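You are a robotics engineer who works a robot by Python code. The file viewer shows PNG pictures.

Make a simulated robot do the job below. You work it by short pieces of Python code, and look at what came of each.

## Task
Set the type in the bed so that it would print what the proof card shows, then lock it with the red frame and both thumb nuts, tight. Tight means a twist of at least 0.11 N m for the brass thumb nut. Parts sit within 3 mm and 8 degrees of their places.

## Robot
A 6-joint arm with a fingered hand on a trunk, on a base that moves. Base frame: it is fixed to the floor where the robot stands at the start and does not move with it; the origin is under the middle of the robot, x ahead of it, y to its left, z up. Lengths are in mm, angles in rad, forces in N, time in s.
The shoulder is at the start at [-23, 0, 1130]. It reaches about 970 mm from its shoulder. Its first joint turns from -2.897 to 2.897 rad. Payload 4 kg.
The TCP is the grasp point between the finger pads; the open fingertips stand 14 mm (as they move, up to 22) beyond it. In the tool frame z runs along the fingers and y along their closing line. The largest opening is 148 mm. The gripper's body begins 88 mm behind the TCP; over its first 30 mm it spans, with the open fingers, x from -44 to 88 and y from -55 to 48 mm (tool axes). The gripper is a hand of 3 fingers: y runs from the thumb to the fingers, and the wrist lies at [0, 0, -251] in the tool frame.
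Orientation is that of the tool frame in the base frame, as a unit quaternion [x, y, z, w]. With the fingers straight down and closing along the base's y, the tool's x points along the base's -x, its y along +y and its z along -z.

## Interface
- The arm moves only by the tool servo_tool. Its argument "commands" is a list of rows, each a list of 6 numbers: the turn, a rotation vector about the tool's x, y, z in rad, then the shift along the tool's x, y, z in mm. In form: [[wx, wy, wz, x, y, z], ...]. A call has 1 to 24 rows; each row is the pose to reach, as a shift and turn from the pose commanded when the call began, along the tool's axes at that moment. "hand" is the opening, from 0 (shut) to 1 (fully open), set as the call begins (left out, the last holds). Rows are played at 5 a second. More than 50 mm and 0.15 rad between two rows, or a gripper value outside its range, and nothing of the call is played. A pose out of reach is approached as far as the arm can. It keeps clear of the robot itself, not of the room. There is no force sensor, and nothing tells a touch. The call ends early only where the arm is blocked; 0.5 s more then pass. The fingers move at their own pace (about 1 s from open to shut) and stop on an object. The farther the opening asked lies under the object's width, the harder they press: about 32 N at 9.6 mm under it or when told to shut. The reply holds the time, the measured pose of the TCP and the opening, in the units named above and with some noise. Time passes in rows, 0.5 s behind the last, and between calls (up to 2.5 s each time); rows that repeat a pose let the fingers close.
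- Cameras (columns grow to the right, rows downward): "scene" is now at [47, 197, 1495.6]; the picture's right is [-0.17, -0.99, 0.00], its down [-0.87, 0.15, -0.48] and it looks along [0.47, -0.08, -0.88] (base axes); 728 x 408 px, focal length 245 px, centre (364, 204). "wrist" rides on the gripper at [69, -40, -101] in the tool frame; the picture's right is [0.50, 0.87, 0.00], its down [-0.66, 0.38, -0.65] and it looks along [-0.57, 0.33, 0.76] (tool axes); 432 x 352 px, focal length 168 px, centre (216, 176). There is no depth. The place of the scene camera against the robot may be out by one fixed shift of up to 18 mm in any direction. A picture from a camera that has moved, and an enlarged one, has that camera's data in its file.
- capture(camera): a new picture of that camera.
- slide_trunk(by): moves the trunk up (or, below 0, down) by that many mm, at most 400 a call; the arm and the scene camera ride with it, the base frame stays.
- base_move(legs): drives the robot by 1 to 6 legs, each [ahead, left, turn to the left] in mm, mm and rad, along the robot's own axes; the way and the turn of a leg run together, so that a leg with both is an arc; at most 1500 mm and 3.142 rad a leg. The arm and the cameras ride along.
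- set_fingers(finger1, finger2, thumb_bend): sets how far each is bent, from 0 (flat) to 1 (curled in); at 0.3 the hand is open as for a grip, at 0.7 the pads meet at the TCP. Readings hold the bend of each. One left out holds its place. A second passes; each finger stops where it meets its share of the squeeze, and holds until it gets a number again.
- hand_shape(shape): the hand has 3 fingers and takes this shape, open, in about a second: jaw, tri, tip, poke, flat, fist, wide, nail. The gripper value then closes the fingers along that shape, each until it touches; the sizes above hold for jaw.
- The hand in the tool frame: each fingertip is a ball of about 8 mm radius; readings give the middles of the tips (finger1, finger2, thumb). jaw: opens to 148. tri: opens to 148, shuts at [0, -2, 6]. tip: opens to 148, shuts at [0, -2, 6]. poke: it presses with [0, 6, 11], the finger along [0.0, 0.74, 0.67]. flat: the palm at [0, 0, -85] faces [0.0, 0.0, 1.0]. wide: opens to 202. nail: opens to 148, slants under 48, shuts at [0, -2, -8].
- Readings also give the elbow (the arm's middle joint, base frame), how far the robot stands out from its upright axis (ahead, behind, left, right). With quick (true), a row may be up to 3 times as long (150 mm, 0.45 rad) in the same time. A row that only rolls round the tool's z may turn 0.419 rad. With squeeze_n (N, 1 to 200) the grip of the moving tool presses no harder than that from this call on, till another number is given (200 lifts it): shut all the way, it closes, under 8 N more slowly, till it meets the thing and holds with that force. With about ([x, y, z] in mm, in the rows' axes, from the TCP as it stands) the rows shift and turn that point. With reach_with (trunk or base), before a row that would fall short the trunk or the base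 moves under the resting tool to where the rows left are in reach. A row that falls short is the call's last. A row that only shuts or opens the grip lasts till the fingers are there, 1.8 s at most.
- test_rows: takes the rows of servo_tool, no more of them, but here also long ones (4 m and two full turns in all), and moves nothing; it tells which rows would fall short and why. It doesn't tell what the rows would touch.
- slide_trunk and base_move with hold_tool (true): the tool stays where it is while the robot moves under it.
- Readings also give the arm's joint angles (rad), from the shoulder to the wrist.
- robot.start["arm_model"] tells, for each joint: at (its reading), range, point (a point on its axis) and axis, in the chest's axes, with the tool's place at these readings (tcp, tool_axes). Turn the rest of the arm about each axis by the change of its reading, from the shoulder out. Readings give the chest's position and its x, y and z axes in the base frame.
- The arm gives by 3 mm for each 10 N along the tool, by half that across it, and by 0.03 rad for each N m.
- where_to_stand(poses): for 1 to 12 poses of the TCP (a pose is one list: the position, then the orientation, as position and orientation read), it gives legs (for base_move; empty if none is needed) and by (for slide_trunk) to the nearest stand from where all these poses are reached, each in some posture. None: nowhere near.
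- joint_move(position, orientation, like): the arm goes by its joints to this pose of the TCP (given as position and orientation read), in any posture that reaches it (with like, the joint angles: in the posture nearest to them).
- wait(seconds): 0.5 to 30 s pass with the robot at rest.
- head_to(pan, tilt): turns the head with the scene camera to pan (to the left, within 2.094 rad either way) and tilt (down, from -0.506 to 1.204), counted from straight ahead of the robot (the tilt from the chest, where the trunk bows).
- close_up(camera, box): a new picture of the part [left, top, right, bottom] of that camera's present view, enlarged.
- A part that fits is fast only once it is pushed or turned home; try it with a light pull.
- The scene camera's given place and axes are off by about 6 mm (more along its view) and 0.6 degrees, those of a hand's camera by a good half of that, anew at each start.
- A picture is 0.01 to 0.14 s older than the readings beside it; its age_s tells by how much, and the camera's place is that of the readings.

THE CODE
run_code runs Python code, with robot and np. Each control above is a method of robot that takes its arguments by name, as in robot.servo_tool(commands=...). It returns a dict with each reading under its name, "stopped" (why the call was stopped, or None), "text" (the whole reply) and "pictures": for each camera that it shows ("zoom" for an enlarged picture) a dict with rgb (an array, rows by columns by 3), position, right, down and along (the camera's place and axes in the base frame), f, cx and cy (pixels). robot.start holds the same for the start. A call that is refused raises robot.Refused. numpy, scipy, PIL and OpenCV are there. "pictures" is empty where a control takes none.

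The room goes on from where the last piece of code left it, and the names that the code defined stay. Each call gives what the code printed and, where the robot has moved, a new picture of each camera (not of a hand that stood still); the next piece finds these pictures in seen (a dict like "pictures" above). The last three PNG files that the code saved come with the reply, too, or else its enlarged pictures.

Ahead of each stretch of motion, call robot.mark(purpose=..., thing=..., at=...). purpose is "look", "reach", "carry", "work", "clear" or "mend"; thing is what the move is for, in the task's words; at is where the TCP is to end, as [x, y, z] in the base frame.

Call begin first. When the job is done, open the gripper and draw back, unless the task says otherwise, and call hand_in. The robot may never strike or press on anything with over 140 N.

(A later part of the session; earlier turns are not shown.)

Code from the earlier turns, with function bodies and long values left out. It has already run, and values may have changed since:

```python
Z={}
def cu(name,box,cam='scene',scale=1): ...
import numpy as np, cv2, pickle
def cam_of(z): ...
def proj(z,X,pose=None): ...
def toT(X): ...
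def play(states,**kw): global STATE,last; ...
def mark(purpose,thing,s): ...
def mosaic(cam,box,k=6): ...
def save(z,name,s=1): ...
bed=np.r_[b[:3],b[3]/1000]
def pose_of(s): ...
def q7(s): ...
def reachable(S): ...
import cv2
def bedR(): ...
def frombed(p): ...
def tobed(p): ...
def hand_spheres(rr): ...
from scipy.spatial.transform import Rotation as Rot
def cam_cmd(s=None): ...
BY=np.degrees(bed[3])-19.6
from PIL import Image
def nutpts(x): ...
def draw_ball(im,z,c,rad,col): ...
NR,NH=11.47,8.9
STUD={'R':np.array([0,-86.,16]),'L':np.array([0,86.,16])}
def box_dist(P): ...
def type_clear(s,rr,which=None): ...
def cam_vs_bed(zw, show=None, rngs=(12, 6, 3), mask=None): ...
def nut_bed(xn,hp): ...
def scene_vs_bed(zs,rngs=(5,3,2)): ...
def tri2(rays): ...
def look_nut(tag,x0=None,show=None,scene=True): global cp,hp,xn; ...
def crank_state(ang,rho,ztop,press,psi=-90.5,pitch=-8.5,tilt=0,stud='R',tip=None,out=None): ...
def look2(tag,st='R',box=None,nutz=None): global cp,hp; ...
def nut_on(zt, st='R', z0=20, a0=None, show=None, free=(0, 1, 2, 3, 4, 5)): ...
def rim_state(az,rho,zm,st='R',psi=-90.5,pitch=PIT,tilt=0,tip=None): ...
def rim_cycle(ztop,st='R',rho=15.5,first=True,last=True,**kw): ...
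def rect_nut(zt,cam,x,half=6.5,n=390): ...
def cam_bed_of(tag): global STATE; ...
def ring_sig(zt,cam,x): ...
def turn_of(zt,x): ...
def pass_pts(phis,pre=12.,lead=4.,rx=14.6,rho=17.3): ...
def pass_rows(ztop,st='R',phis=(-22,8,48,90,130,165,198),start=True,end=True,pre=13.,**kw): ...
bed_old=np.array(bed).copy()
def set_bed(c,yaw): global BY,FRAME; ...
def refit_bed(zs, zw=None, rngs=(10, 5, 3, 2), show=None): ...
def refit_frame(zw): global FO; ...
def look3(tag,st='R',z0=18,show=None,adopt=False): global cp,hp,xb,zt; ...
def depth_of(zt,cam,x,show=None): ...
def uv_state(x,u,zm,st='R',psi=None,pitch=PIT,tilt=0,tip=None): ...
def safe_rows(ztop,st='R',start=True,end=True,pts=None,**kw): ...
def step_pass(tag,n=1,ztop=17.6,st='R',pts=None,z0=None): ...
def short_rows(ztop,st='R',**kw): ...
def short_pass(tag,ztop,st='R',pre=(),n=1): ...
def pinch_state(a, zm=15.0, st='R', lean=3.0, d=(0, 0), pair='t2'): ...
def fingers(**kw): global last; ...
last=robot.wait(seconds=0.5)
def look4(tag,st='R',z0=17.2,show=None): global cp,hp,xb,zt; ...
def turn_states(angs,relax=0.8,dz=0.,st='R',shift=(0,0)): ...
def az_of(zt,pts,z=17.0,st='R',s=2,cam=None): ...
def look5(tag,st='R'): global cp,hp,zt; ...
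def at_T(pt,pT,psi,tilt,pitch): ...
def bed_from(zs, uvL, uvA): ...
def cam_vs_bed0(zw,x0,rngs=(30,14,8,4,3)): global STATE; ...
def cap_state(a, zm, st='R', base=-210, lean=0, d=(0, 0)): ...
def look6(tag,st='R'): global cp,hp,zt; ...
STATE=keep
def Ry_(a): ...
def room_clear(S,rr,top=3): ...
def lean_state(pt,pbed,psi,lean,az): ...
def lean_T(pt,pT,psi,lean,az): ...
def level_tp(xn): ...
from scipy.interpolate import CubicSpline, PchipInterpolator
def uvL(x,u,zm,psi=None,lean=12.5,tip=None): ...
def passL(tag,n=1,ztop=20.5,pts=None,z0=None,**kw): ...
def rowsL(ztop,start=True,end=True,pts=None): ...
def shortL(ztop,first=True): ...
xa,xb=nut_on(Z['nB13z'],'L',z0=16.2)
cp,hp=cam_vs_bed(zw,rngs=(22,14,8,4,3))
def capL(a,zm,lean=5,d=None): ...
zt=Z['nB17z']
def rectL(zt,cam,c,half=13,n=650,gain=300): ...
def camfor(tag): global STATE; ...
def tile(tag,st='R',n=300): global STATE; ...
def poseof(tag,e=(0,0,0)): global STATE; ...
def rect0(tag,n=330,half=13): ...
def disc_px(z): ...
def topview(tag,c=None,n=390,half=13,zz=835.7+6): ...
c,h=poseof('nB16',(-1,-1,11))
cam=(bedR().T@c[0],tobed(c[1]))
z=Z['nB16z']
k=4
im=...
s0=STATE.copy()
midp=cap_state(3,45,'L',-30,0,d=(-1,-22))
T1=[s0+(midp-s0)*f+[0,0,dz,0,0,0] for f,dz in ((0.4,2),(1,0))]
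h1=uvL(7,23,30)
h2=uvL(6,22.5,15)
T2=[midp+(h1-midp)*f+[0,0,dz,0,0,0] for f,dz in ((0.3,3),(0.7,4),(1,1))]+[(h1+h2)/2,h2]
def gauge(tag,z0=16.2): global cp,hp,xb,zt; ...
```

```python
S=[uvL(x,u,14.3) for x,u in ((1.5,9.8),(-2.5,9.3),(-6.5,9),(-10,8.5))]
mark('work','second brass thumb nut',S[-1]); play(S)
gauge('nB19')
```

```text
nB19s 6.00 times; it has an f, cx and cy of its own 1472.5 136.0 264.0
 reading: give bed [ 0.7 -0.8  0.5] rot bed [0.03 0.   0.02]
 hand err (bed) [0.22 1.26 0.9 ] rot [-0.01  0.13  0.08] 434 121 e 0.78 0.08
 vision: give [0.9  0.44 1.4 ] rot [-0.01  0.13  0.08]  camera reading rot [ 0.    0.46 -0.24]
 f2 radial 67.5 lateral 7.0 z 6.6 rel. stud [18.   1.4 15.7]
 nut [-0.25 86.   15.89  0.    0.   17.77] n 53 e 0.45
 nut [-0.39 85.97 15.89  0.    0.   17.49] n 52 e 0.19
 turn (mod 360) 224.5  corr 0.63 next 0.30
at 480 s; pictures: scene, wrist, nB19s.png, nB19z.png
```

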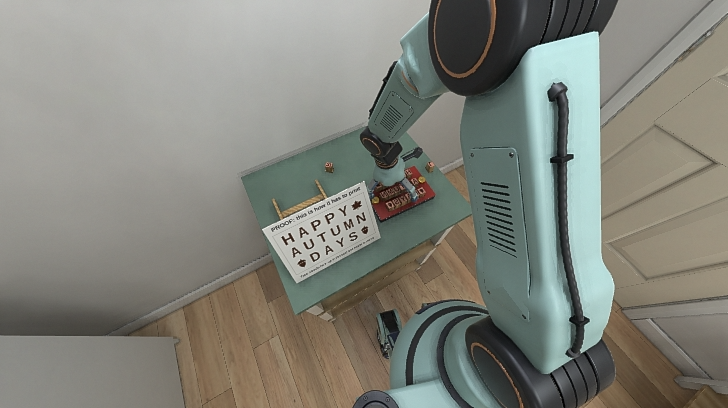

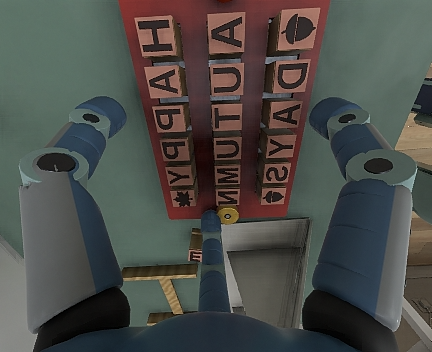

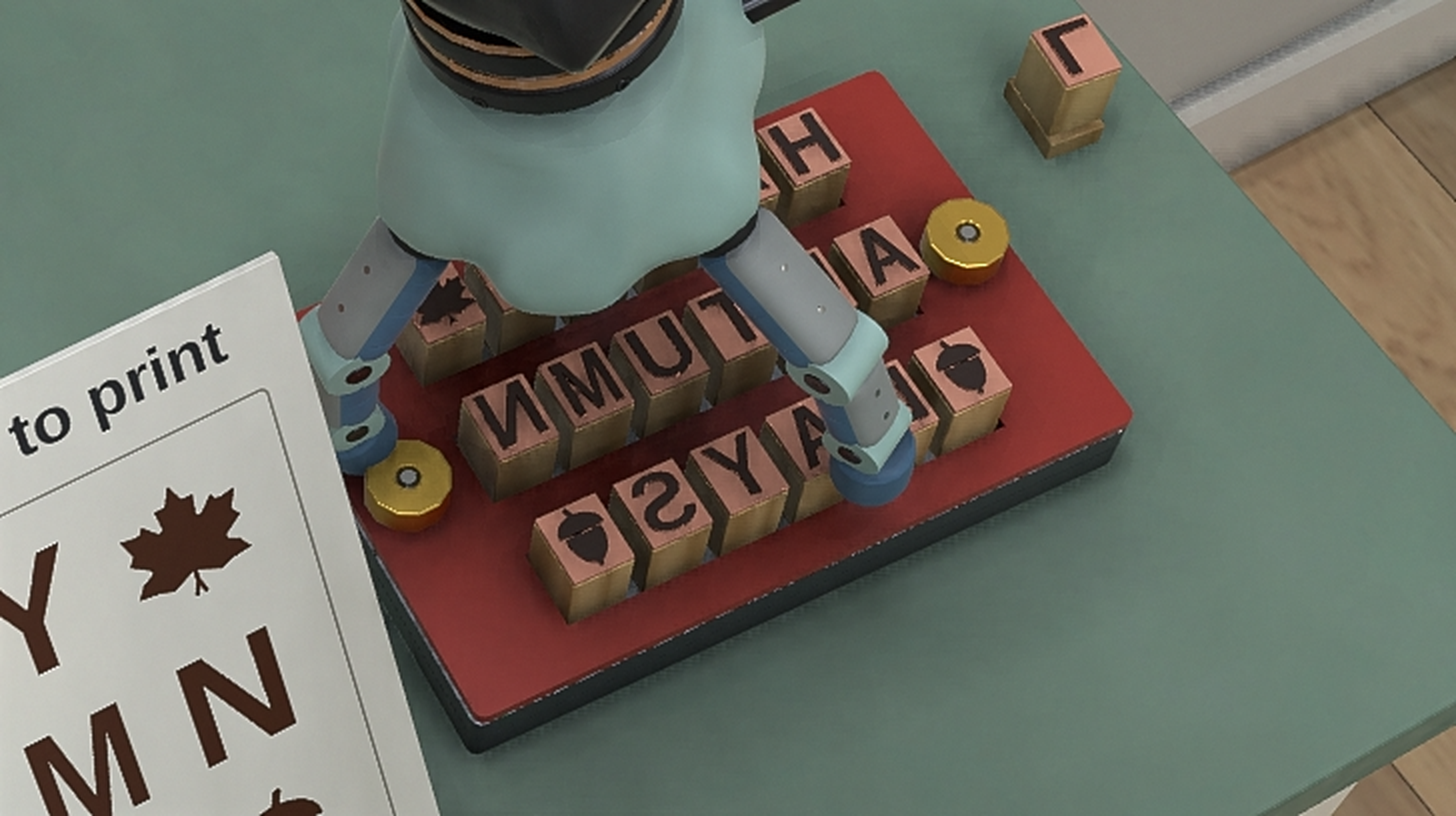

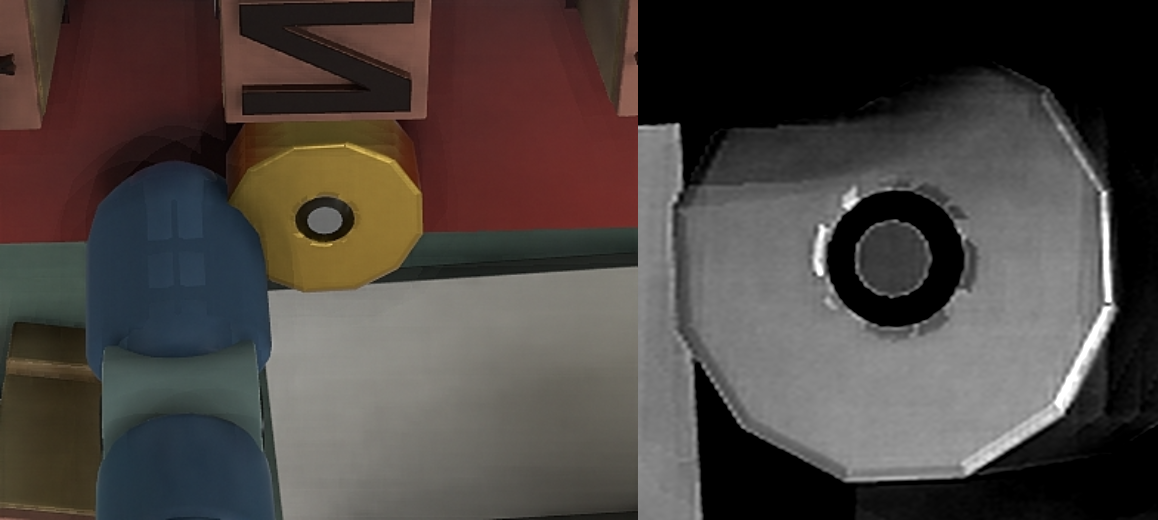

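```python
print(np.round(hand_spheres((75,75,75))[14:],1))
TIPT=np.array([0,-74.5,5.7]); ERRT=np.array([0.,0.,0.4])
def uvT(x,u,zm,psi=None,lean=12.5):
    psi=BY-270 if psi is None else psi
    p=np.r_[STUD['L'][:2]-np.array([x,-u]),zm]
    return lean_state(TIPT,p-ERRT,psi,lean,psi)
def lean_at(X,Y,z,psi,lean,az=87):
    dl=np.radians(az-psi); return np.array([X,Y,z,psi,lean*np.sin(dl),-lean*np.cos(dl)])
s0=STATE.copy(); e=uvT(7,24,31); print(np.round(s0,1),np.round(e,1))
# psi, X, Y, z, lean
K=np.array([[s0[3],*s0[:3],12.5],[s0[3]-0.01,s0[0]+2,s0[1]+1,s0[2]+12,12.5],[s0[3]-8,s0[0]+3,s0[1]-2,s0[2]+25,10],[-80,424,-108,886,5],[-130,428,-122,886,1],[-180,430,-128,886,0],[-215,428,-122,886,2],[-245,416,-100,883,7],[-265,404,-84,878,11],[e[3],*e[:3],12.5]])
t=np.array([0,1,2,4,6.3,8.6,10.3,11.8,13,14]); f=PchipInterpolator(t,K)
FL=[lean_at(k[1],k[2],k[3],k[0],k[4],BY+88) for k in f(np.arange(1,15))]; FL[-1]=e
prev=s0
for s in FL:
    w=np.linalg.norm(Rot.from_matrix(pose_of(prev)[0].T@pose_of(s)[0]).as_rotvec()); prev=s
    print(np.round(s,1),'%.2f'%w,room_clear([s],(75,)*3,1),np.round(type_clear(s,(75,)*3)[0].min(),1),round(q7(s)))
print(reachable(FL))
for x,u in ((6,22),(5,10.5),(-4,9),(-10,8),(-14,6)): s=uvT(x,u,14.3); print(np.round(type_clear(s,(75,75,80))[0],1),room_clear([s],(75,75,80),1))
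```

```text
[[   0.   -75.7    6.     9.3    0. ]
 [   0.   -76.4   -6.    10.     1. ]
 [   0.   -76.5  -18.    11.     2. ]
 [   0.   -71.5  -31.5   10.5    2. ]
 [   0.   -66.6  -45.    13.     2. ]
 [   0.   -51.8  -66.    12.     2. ]
 [   0.   -37.   -86.    12.     2. ]
 [  24.2   14.  -100.    21.     2. ]
 [   0.    28.  -100.    21.     2. ]
 [ -24.2   14.  -100.    21.     2. ]
 [ -24.2  -14.  -100.    21.     2. ]
 [  -0.   -28.  -100.    21.     2. ]
 [  24.2  -14.  -100.    21.     2. ]
 [   0.     0.  -122.    41.     2. ]
 [   0.     0.  -160.    36.     2. ]
 [   0.     0.  -195.    46.     2. ]
 [   0.     0.  -251.    55.     2. ]
 [  73.   -42.3 -105.9   17.     2. ]
 [  80.   -46.  -124.     6.     2. ]
 [  66.   -38.  -130.     6.     2. ]
 [  50.   -29.  -133.     6.     2. ]
 [  55.   -32.  -110.     8.     2. ]]
[416.4 -94.6 855.  -35.1  10.8   6.2] [ 403.   -78.1  871.9 -273.1    0.   -12.5]
[418.4 -93.6 867.  -35.1  10.8   6.3] 0.00 [(33.0, 'E', 0, 7)] 16.1 -151
[419.4 -96.6 880.  -43.1   7.9   6.2] 0.14 [(41.4, 'E', 0, 7)] 23.0 -145
[ 421.5 -101.8  884.3  -59.2    4.3    6. ] 0.28 [(55.6, 'card', 0, 22)] 20.3 -131
[ 424.  -108.   886.   -80.     1.3    4.8] 0.36 [(63.3, 'card', 0, 22)] 24.6 -112
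[ 426.  -114.6  886.  -101.2   -0.3    2.9] 0.37 [(63.5, 'card', 0, 2)] 23.4 -93
[ 427.6 -120.7  886.  -123.4   -0.6    1.1] 0.39 [(56.3, 'card', 0, 2)] 25.0 -72
[ 428.8 -124.6  886.  -145.3   -0.4    0.3] 0.38 [(65.2, 'card', 0, 4)] 25.1 -51
[ 429.8 -127.4  886.  -167.2   -0.1    0. ] 0.38 [(67.0, 'card', 0, 31)] 25.5 -29
[ 429.9 -127.6  886.  -188.4   -0.2   -0. ] 0.37 [(44.8, 'card', 0, 31)] 25.7 -8
[ 428.6 -123.7  886.  -208.9   -1.4   -0.6] 0.36 [(35.9, 'card', 0, 31)] 24.9 13
[ 423.7 -113.4  885.1 -229.4   -2.9   -2.8] 0.36 [(41.3, 'card', 0, 31)] 21.1 36
[ 413.9  -97.1  882.4 -248.7   -3.4   -6.9] 0.35 [(30.2, 'card', 0, 18)] 22.2 59
[ 404.   -84.   878.  -265.    -1.9  -10.8] 0.29 [(20.7, 'card', 0, 18)] 25.5 79
[ 403.   -78.1  871.9 -273.1    0.   -12.5] 0.14 [(20.0, 'card', 0, 25)] 21.0 89
every row is in reach
[ 6.  15.3 38.9] [(21.2, 'cardbase', 0, 14)]
[ 6.5 14.5 27.4] [(28.0, 'cardbase', 0, 14)]
[13.2  7.5 25.9] [(28.9, 'E', 0, 15)]
[18.4  4.3 24.9] [(27.0, 'E', 0, 15)]
[22.   3.3 23.1] [(27.6, 'E', 0, 15)]
at 480 s; pictures: scene, wrist
```

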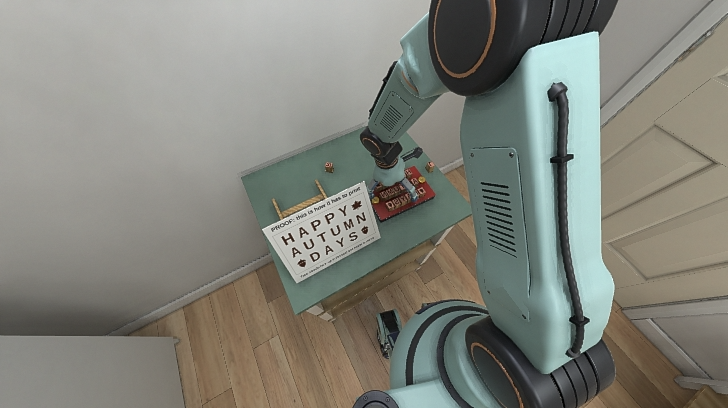

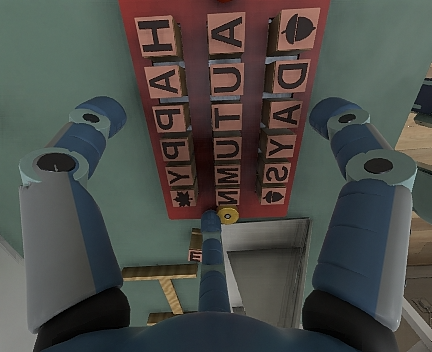

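```python
tt=np.r_[1,2,np.linspace(2,13,17)[1:],13.6,14]
FL=[lean_at(k[1],k[2],k[3],k[0],k[4],BY+88) for k in f(tt)]; FL[-1]=e
prev=STATE; W=[]
for s in FL: W.append(round(np.linalg.norm(Rot.from_matrix(pose_of(prev)[0].T@pose_of(s)[0]).as_rotvec()),2)); prev=s
print(len(FL),W,room_clear(FL,(75,)*3,2))
mark('reach','second brass thumb nut',uvT(6,22,14.3))
play(FL,quick=True,hand=0.66,squeeze_n=16)
def gaugeT(tag,st='L',z0=16.2,k=2):
    global cp,hp,zt,xb
    zs=cu(tag+'s',[362,160,442,228],'scene',2)
    Rc,pc=pose_of(STATE); o=Rot.from_quat(last['orientation']).as_matrix()
    print(' reading: give bed',np.round((np.array(last['position'])-pc)@bedR(),1),'rot bed',np.round(np.degrees(Rot.from_matrix(o@Rc.T).as_rotvec())@bedR(),2))
    zw=mosaic('wrist',[0,0,432,264],4); Z[tag]=zw; cp,hp=cam_vs_bed0(zw,toT(np.array(last['position'])-pc))
    print(' vision: give',np.round((hp[1]-pc)@bedR(),2),'rot',np.round(np.degrees(Rot.from_matrix(hp[0]@Rc.T).as_rotvec())@bedR(),2),' camera reading rot',np.round(np.degrees(Rot.from_matrix(cam_of(zw)[0]@cam_cmd()[0].T).as_rotvec())@bedR(),2))
    t=np.array(last['fingertips'][k]); print(' tip',t,'rel. stud',np.round(tobed(hp[1]+hp[0]@t)-np.r_[STUD[st][:2],0],1))
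    c=proj(zw,frombed(np.r_[STUD[st][:2],17])[None],cp)[0]
    u=(c[0]-zw['cx'])/zw['f']*168+216; v=(c[1]-zw['cy'])/zw['f']*168+176
    zt=mosaic('wrist',[u-35,v-28,u+35,v+28],6); Z[tag+'z']=zt
    xa,xb=nut_on(zt,st,z0=z0,free=(0,1,5)); turn_of(zt,xb)
    cam=(bedR().T@cp[0],tobed(cp[1]))
    a=cv2.resize(zt['rgb'],None,fx=520/zt['rgb'].shape[0],fy=520/zt['rgb'].shape[0]); b=np.repeat(rectL(zt,cam,xb[:3],n=520)[...,None],3,2)
    Image.fromarray(np.hstack([a[:520],b])).save(tag+'z.png')
gaugeT('nB20')
```

```text
20 [np.float64(0.0), np.float64(0.14), np.float64(0.18), np.float64(0.24), np.float64(0.25), np.float64(0.25), np.float64(0.27), np.float64(0.27), np.float64(0.26), np.float64(0.26), np.float64(0.26), np.float64(0.25), np.float64(0.25), np.float64(0.25), np.float64(0.25), np.float64(0.24), np.float64(0.23), np.float64(0.19), np.float64(0.1), np.float64(0.04)] [(20.0, 'card', 19, 25), (33.0, 'E', 0, 7)]
nB20s 6.00 times; it has an f, cx and cy of its own 1472.5 136.0 264.0
 reading: give bed [-0.2 -1.2  0.1] rot bed [-0.03 -0.03 -0.  ]
 hand err (bed) [ 0.33  0.57 -0.44] rot [-0.15  0.1   0.01] 467 133 e 0.51 0.17
 vision: give [ 0.18 -0.59 -0.37] rot [-0.15  0.1   0.01]  camera reading rot [-0.42 -0.44 -0.05]
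 tip [ -0.8 -74.    6.2] rel. stud [-7.7 22.8 29.7]
 nut [-0.25 86.   15.73  0.    0.   16.2 ] n 43 e 1.17
 nut [-0.17 85.82 15.73  0.    0.   17.03] n 44 e 0.31
 turn (mod 360) 225.0  corr 0.79 next 0.43
at 484 s; pictures: scene, wrist, nB20s.png, nB20z.png
```

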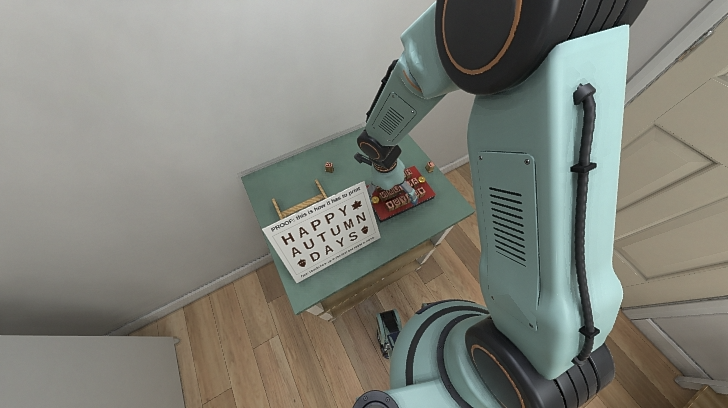

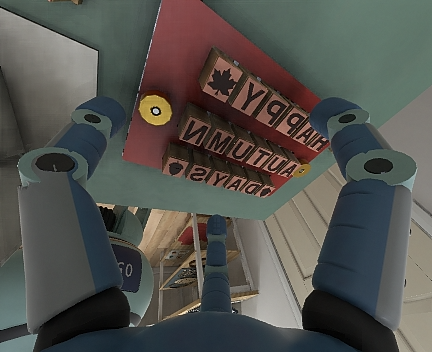

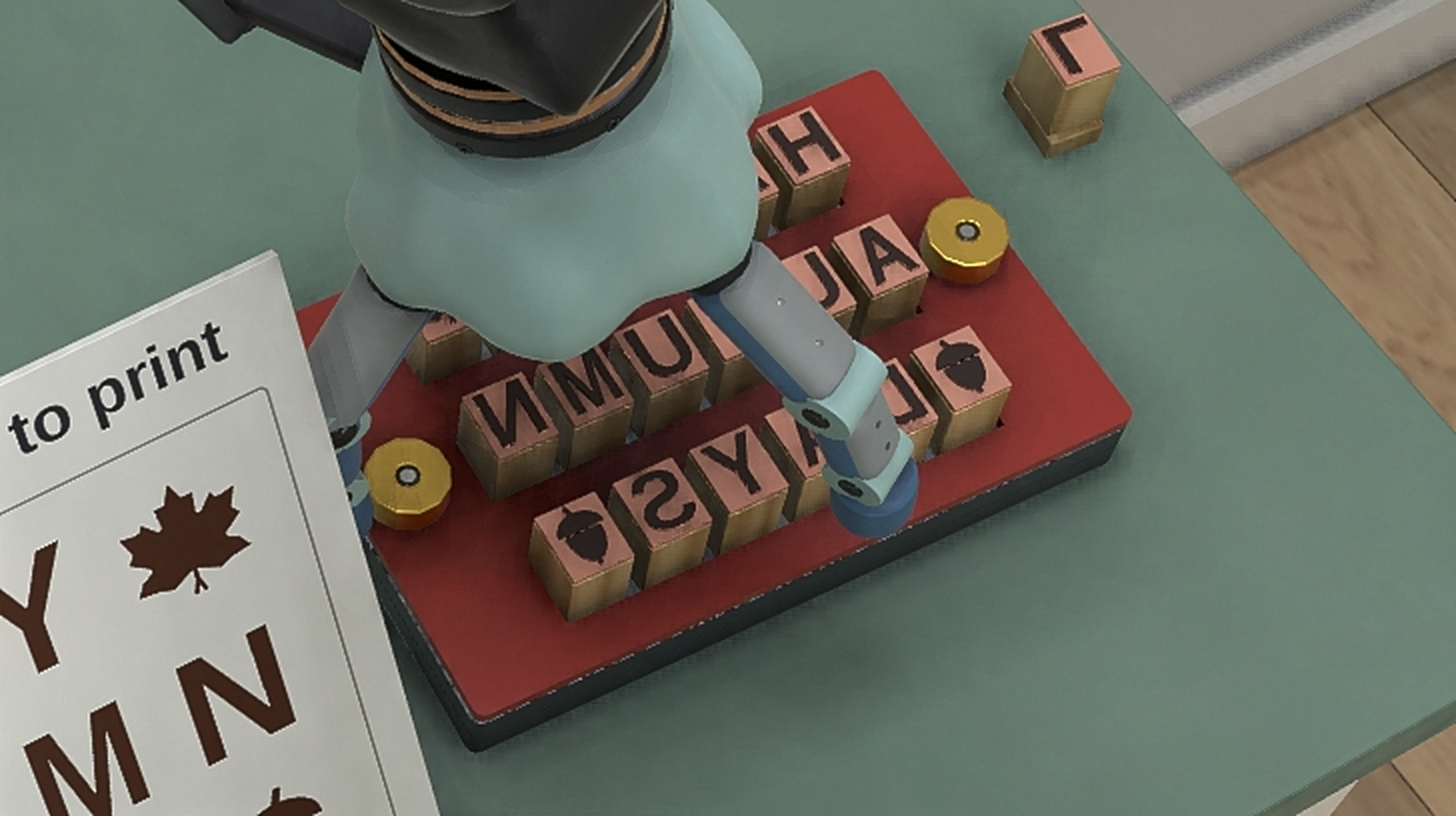

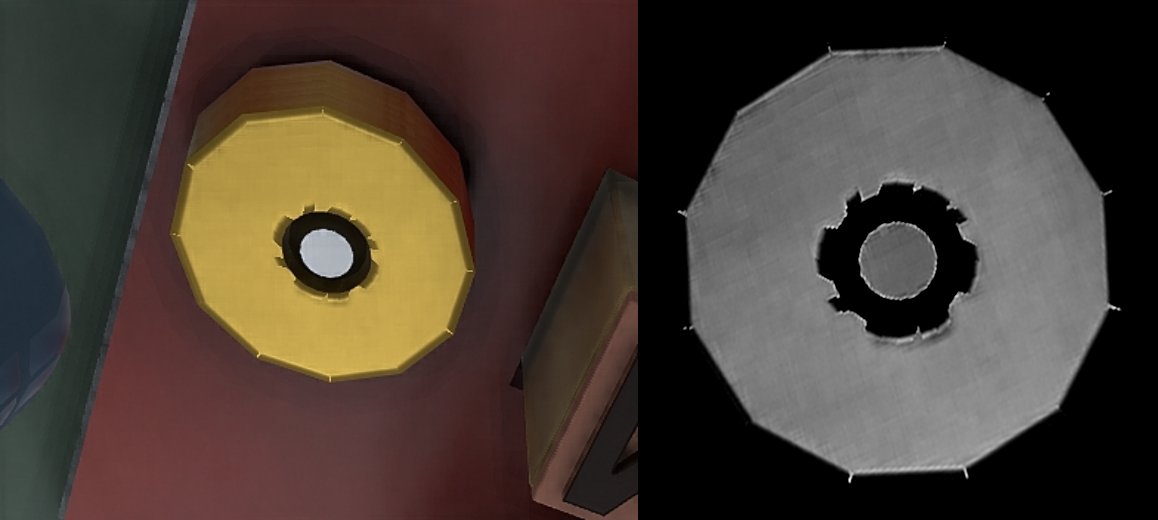

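```python
ERRT=np.array([-0.2,-0.5,-0.5])
S=[uvT(5,23,21),uvT(3.5,21,14.6),uvT(3,15,14.3),uvT(2.5,10.5,14.3),uvT(0,9.5,14.3),uvT(-2.5,9,14.3),uvT(-5,8.7,14.3),uvT(-7,8.3,14.3)]
mark('work','second brass thumb nut',S[-1]); play(S,hand=0.66,squeeze_n=18)
gaugeT('nB21')
```

```text
nB21s 6.00 times; it has an f, cx and cy of its own 1472.5 136.0 264.0
 reading: give bed [-1.7  2.2  0.6] rot bed [0.09 0.11 0.45]
 hand err (bed) [ 1.24  0.64 -0.32] rot [0.01 0.19 0.48] 521 134 e 0.41 0.25
 vision: give [-0.45  2.89  0.24] rot [0.01 0.19 0.48]  camera reading rot [-0.25 -0.31  0.35]
 tip [ -0.4 -77.7   4.6] rel. stud [ 5.7 15.  15.4]
 nut [-0.25 86.   16.08  0.    0.   14.68] n 41 e 0.83
 nut [-0.25 85.86 16.08  0.    0.   16.74] n 48 e 0.59
 turn (mod 360) 225.3  corr 0.67 next 0.37
at 486 s; pictures: scene, wrist, nB21s.png, nB21z.png
```

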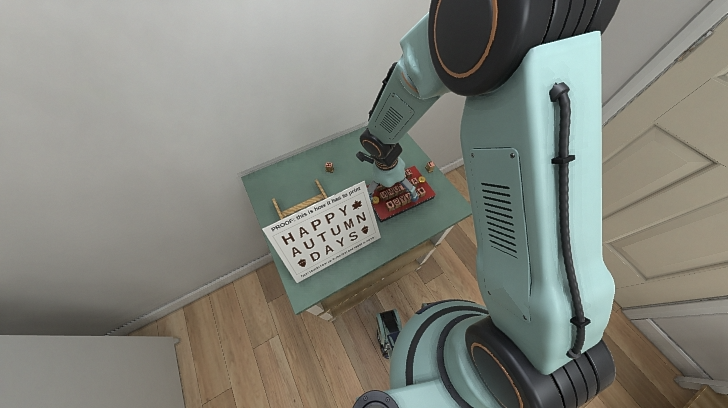

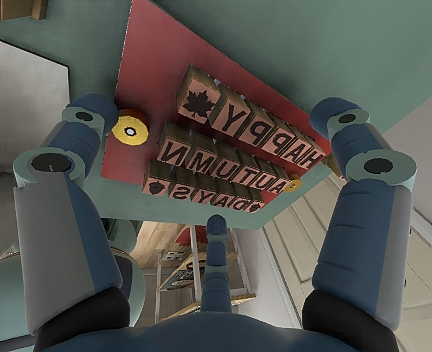

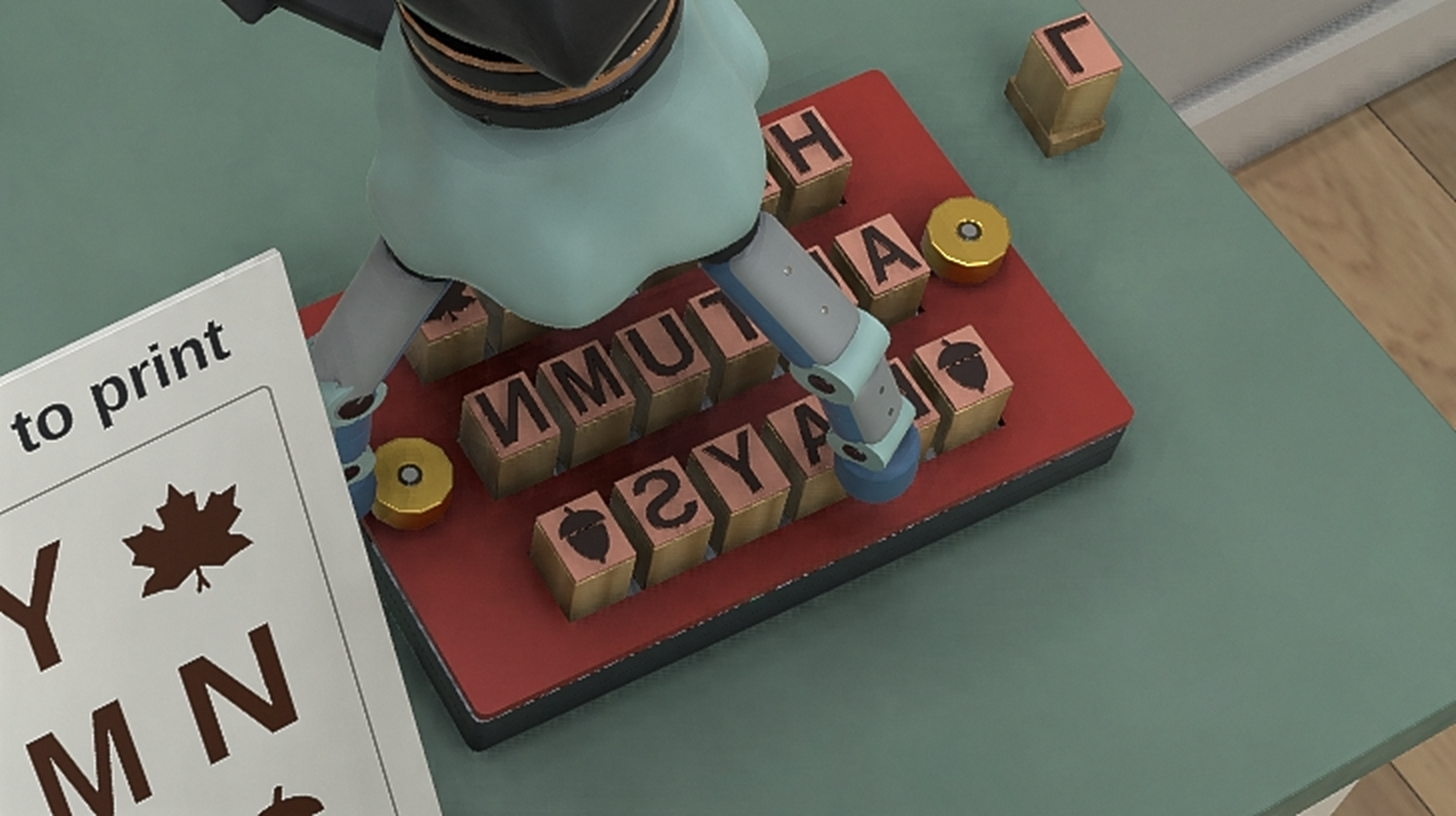

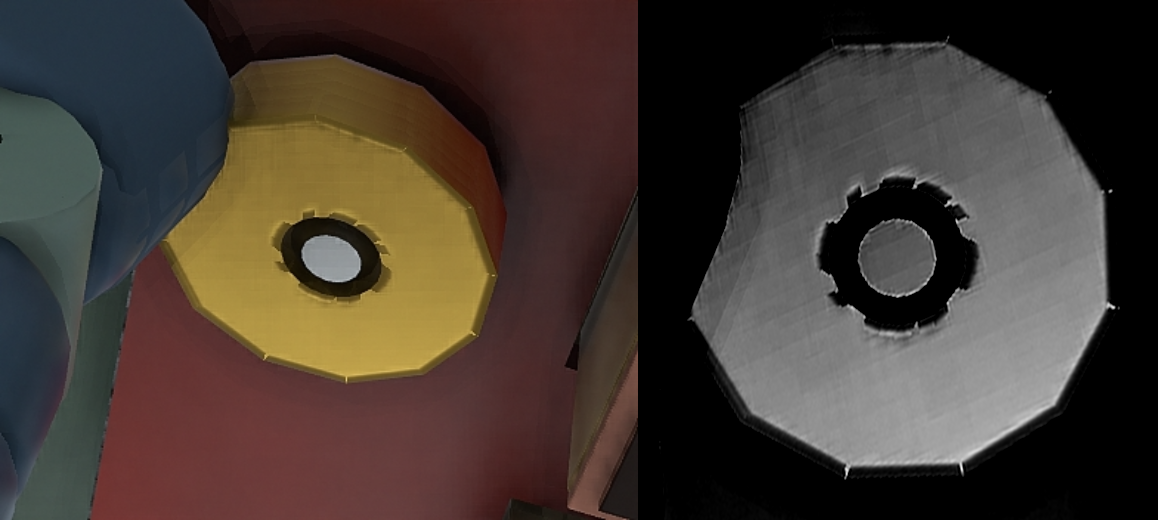

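```python
S=[uvT(-7.3,6,14.3),uvT(-8,4,14.3),uvT(-9.3,2.7,14.3),uvT(-10.6,1.5,14.3),uvT(-12,0.2,14.3)]
print([np.round(type_clear(s,(75,75,82))[0].min(),1) for s in S])
mark('work','second brass thumb nut',S[-1]); play(S,hand=0.66,squeeze_n=26)
gaugeT('nB22')
b_before=np.array(bed).copy(); x=refit_bed(Z['nB22s']); set_bed(b_before[:2],b_before[3])
x=refit_bed(Z['nB21s']); set_bed(b_before[:2],b_before[3])
x=refit_bed(Z['nB20s']); set_bed(b_before[:2],b_before[3])
```

```text
[np.float64(6.2), np.float64(5.8), np.float64(5.3), np.float64(4.9), np.float64(4.5)]
nB22s 6.00 times; it has an f, cx and cy of its own 1472.5 136.0 264.0
 reading: give bed [-0.3  2.1 -0.6] rot bed [ 0.31 -0.06  0.23]
 hand err (bed) [-2.42 -0.87  0.47] rot [-0.15  0.17  2.41] 228 90 e 0.67 0.22
 vision: give [-2.7   1.21 -0.17] rot [-0.15  0.17  2.41]  camera reading rot [-0.23 -0.38  0.08]
 tip [ -0.2 -75.9   5.9] rel. stud [ 6.2  3.1 14. ]
 nut [-0.25 86.   14.05  0.    0.   15.62] n 2 e 0.00
 nut [  1.91  87.72  14.05   0.     0.   -29.59] n 3 e 0.00
 turn (mod 360) 121.6  corr 0.22 next 0.20
 bed moved [ 1.28  2.78 -1.49] now T [ 410.28 -114.78] yaw -4.55 143 141 e 0.27 | from the start 6.3 mm -4.0 deg
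 bed moved [-0.34  0.03  0.27] now T [ 407.83 -116.83] yaw -2.78 289 217 e 0.16 | from the start 6.1 mm -2.3 deg
 bed moved [-0.38  0.06  0.28] now T [ 407.8  -116.79] yaw -2.77 282 203 e 0.15 | from the start 6.2 mm -2.2 deg
at 488 s; pictures: scene, wrist, nB22s.png, nB22z.png
```

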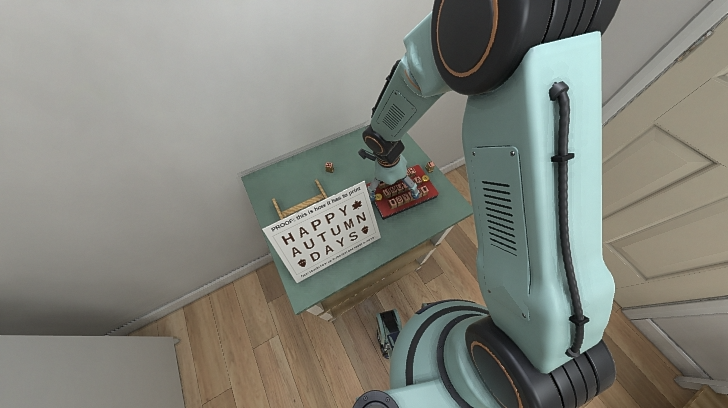

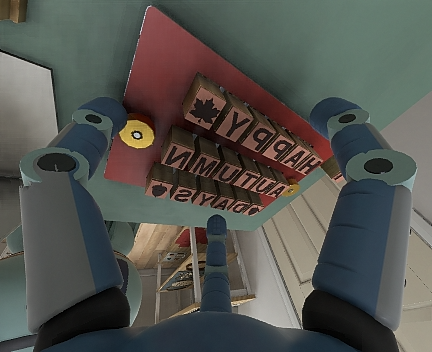

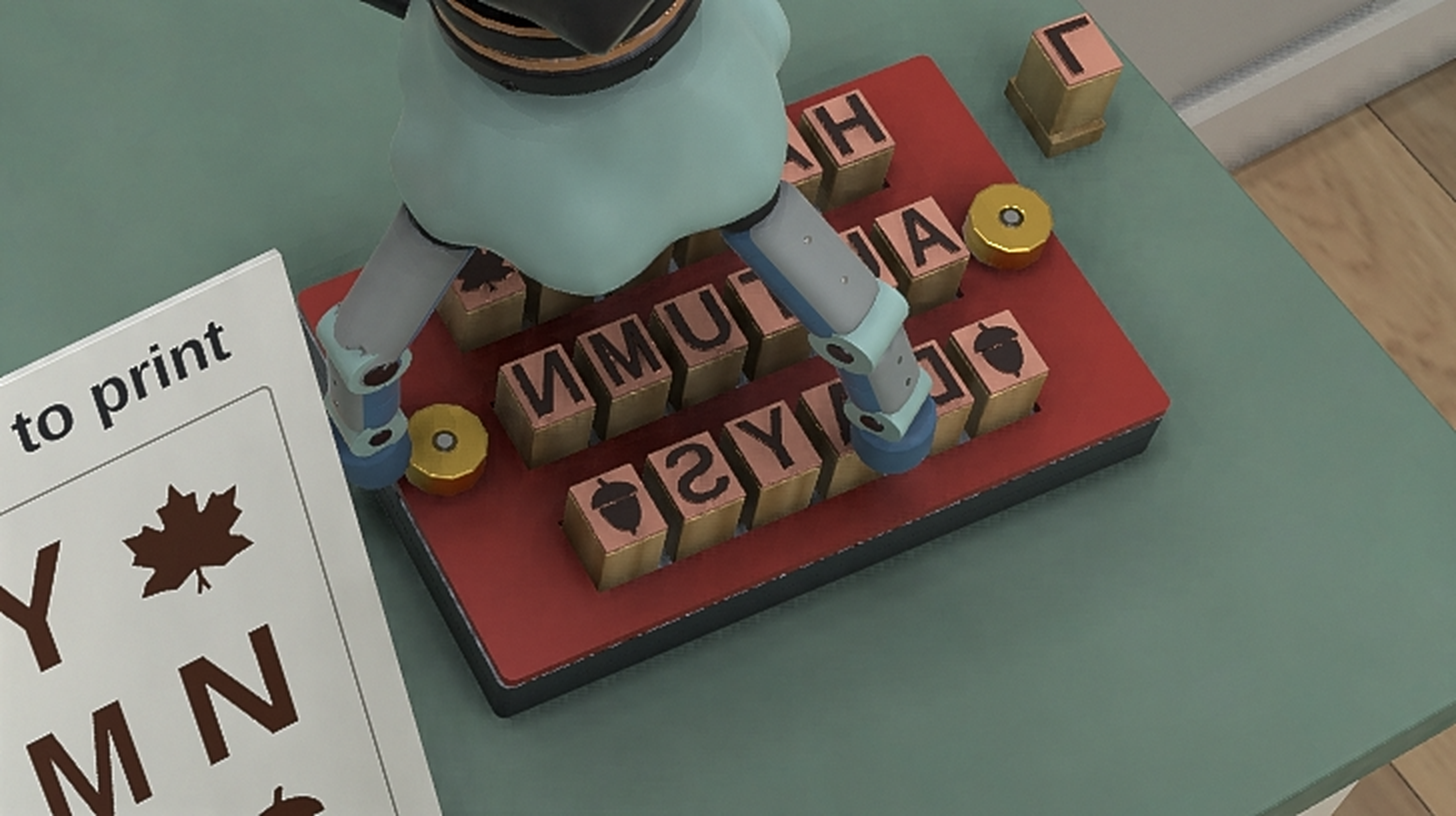

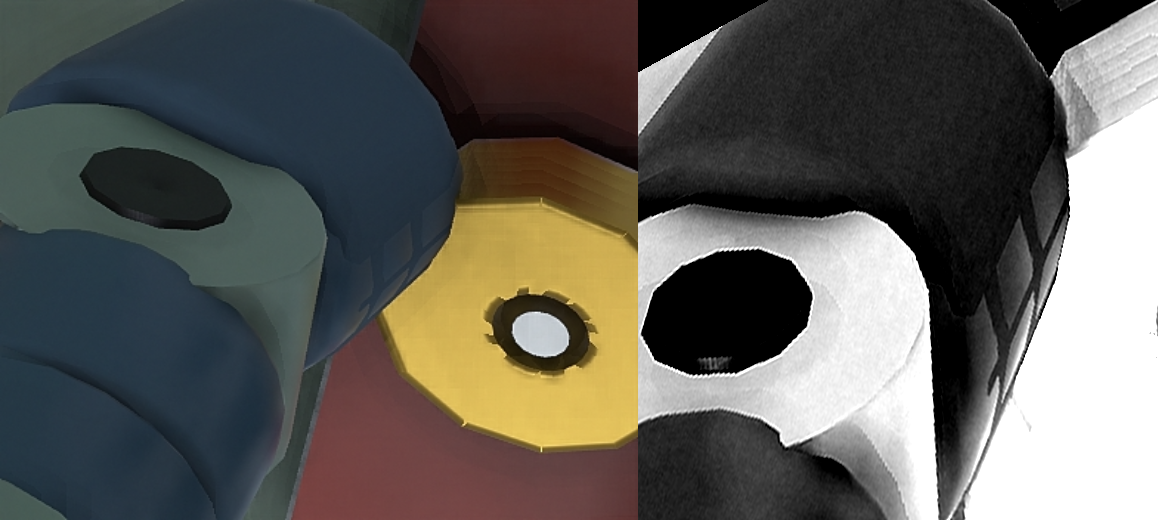

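```python
zs=Z['nB22s']
bed_from(zs,(445,441),(922,240))
refit_bed(zs,rngs=(4,3,2))
zw=Z['nB22']; cp,hp=cam_vs_bed0(zw,np.array([0,2,0.]))
Rc,pc=pose_of(STATE); t=np.array(last['fingertips'][2]); print('thumb rel stud',np.round(tobed(hp[1]+hp[0]@t)-np.r_[STUD['L'][:2],0],1))
c=proj(zw,frombed(np.r_[STUD['L'][:2],17])[None],cp)[0]
u=(c[0]-zw['cx'])/zw['f']*168+216; v=(c[1]-zw['cy'])/zw['f']*168+176
zt=mosaic('wrist',[u-35,v-28,u+35,v+28],6); Z['nB22z']=zt
xa,xb=nut_on(zt,'L',z0=16.5,free=(0,1,5)); turn_of(zt,xb)
cam=(bedR().T@cp[0],tobed(cp[1])); depth_of(zt,cam,xb)
print(toT(frombed(STUD['L'])),toT(frombed(STUD['R'])),toT(bed_old[:3]))
Image.fromarray(rectL(zt,cam,xb[:3],n=600,gain=150)).save('cmp.png')
```

```text
bed moved [0.43 0.51 0.5 ] now T [ 409.11 -129.53] yaw -4.75 293 221 e 0.18 | from the start 9.6 mm -4.2 deg
 bed moved [-0. -0. -0.] now T [ 409.11 -129.54] yaw -4.76 293 221 e 0.19 | from the start 9.6 mm -4.2 deg
 hand err (bed) [-0.16  0.33 -0.12] rot [0.11 0.   0.59] 505 122 e 0.41 0.29
thumb rel stud [ 6.3 17.1 14.3]
 nut [-0.25 86.   15.31  0.    0.   14.86] n 29 e 0.46
 nut [ 0.05 85.74 15.31  0.    0.   13.12] n 36 e 0.57
 turn (mod 360) 318.9  corr 0.29 next 0.20
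 bore [-0.39 85.47  3.4 ] disc [-0.01 85.5   1.99] view [0.7  0.06] -> stud depth -0.15
[415.99 -43.81 835.64] [ 401.73 -215.12  835.64] [ 412.67 -120.6   819.64]
at 488 s; pictures: cmp.png
```

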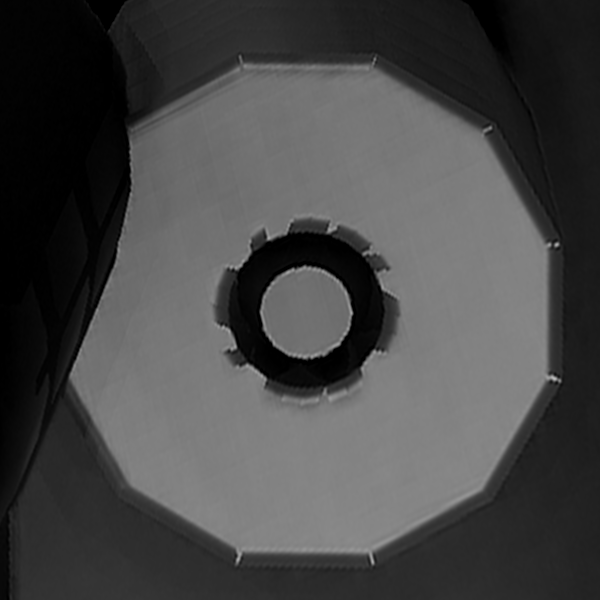

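```python
ERRT=np.array([0.,0.,0.])
s0=STATE.copy()
rel=tobed(pose_of(s0)[1]+pose_of(s0)[0]@TIPT)-np.r_[STUD['L'][:2],0]; print('commanded tip rel. stud',np.round(rel,1))
PS0=s0[3]
def uvT2(x,u,zm): return uvT(x,u,zm,psi=PS0)
S=[uvT2(-7,20,15),uvT2(-4,20,25),uvT2(1,13,30),uvT2(3,9.8,28.5),uvT2(3,9.5,25),uvT2(3,8.7,20.5),uvT2(3,8,16),uvT2(3,7.2,11.5)]
for s in S[:4]: print(np.round(type_clear(s,(75,)*3)[0],1),room_clear([s],(75,)*3,1))
mark('work','second brass thumb nut',S[-1]); play(S,hand=0.66,squeeze_n=12)
gaugeT('nB23',z0=16.8)
```

```text
commanded tip rel. stud [ 7.6 13.5 14.8]
[19.1  5.2 32.1] [(31.6, 'E', 0, 15)]
[22.9 15.6 32.1] [(35.8, 'E', 0, 14)]
[24.  22.1 25.3] [(45.0, 'card', 0, 25)]
[21.7 21.7 22. ] [(47.7, 'card', 0, 18)]
nB23s 6.00 times; it has an f, cx and cy of its own 1472.5 136.0 264.0
 reading: give bed [0.3 0.2 6.5] rot bed [ 2.22 -0.51  0.15]
 hand err (bed) [-0.62  1.17  0.69] rot [ 2.09 -0.28  0.37] 513 123 e 0.37 0.33
 vision: give [-0.36  1.39  7.15] rot [ 2.09 -0.28  0.37]  camera reading rot [ 1.87 -0.84  0.01]
 tip [  0.  -73.3   4.9] rel. stud [-3.7  8.3 22.3]
 nut [-0.25 86.   15.84  0.    0.   13.43] n 32 e 0.47
 nut [-0.07 85.59 15.84  0.    0.   14.76] n 36 e 0.36
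 turn (mod 360) 227.3  corr 0.45 next 0.28
at 490 s; pictures: scene, wrist, nB23s.png, nB23z.png
```

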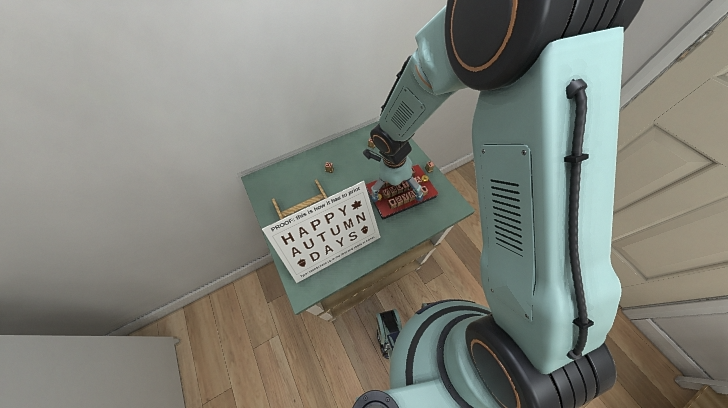

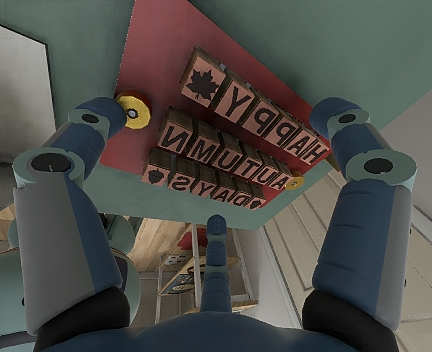

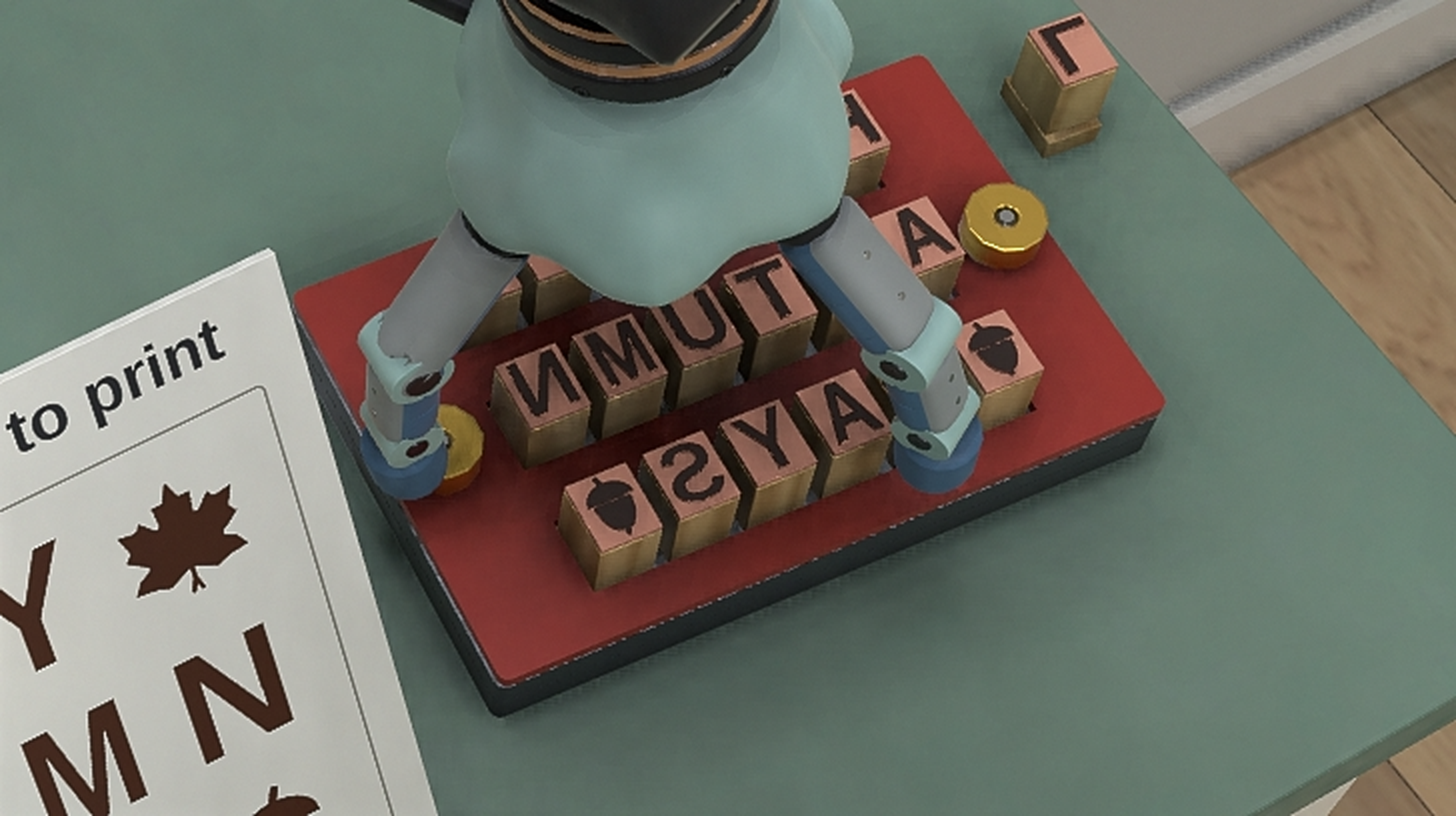

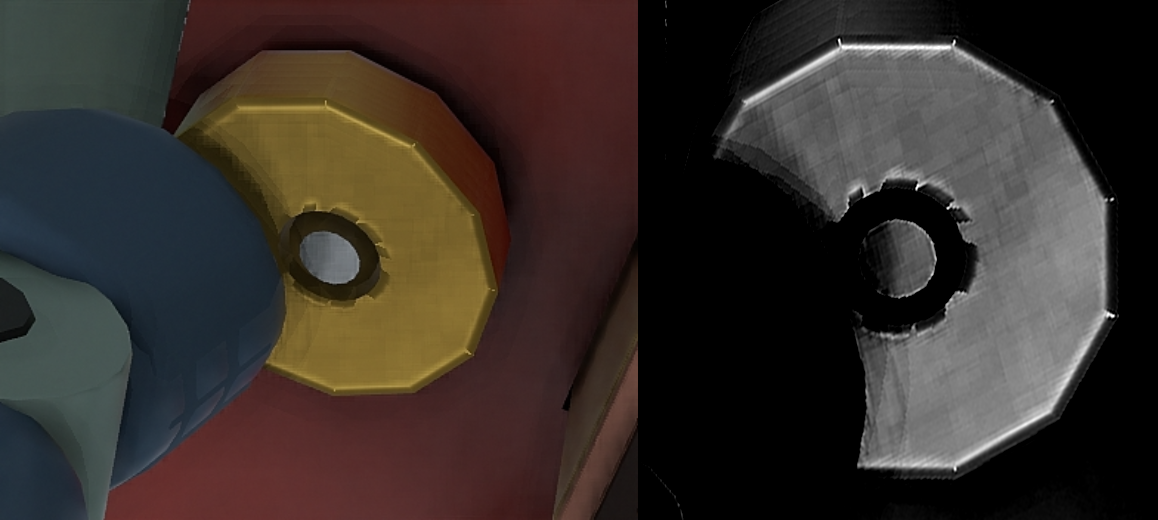

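```python
S=[uvT2(3,6.8,8),uvT2(2.5,6.5,4.5),uvT2(0,6.9,4),uvT2(-2.5,7.2,4),uvT2(-5,7.4,4),uvT2(-7,7.4,4)]
mark('work','second brass thumb nut',S[-1]); play(S)
gaugeT('nB24',z0=16.8)
```

```text
nB24s 6.00 times; it has an f, cx and cy of its own 1472.5 136.0 264.0
 reading: give bed [-1.1 -0.4  4.3] rot bed [ 1.56 -0.31  0.24]
 hand err (bed) [ 1.3  2.1 -0.5] rot [ 1.4  -0.06  0.53] 504 131 e 0.43 0.33
 vision: give [0.24 1.68 3.76] rot [ 1.4  -0.06  0.53]  camera reading rot [ 1.01 -0.52  0.1 ]
 tip [  0.3 -77.9   6.1] rel. stud [ 6.8 12.8  8.5]
 nut [-0.25 86.   15.47  0.    0.   10.56] n 34 e 0.85
 nut [-0.34 86.16 15.47  0.    0.    5.86] n 36 e 0.66
 turn (mod 360) 266.2  corr 0.32 next 0.28
at 492 s; pictures: scene, wrist, nB24s.png, nB24z.png
```

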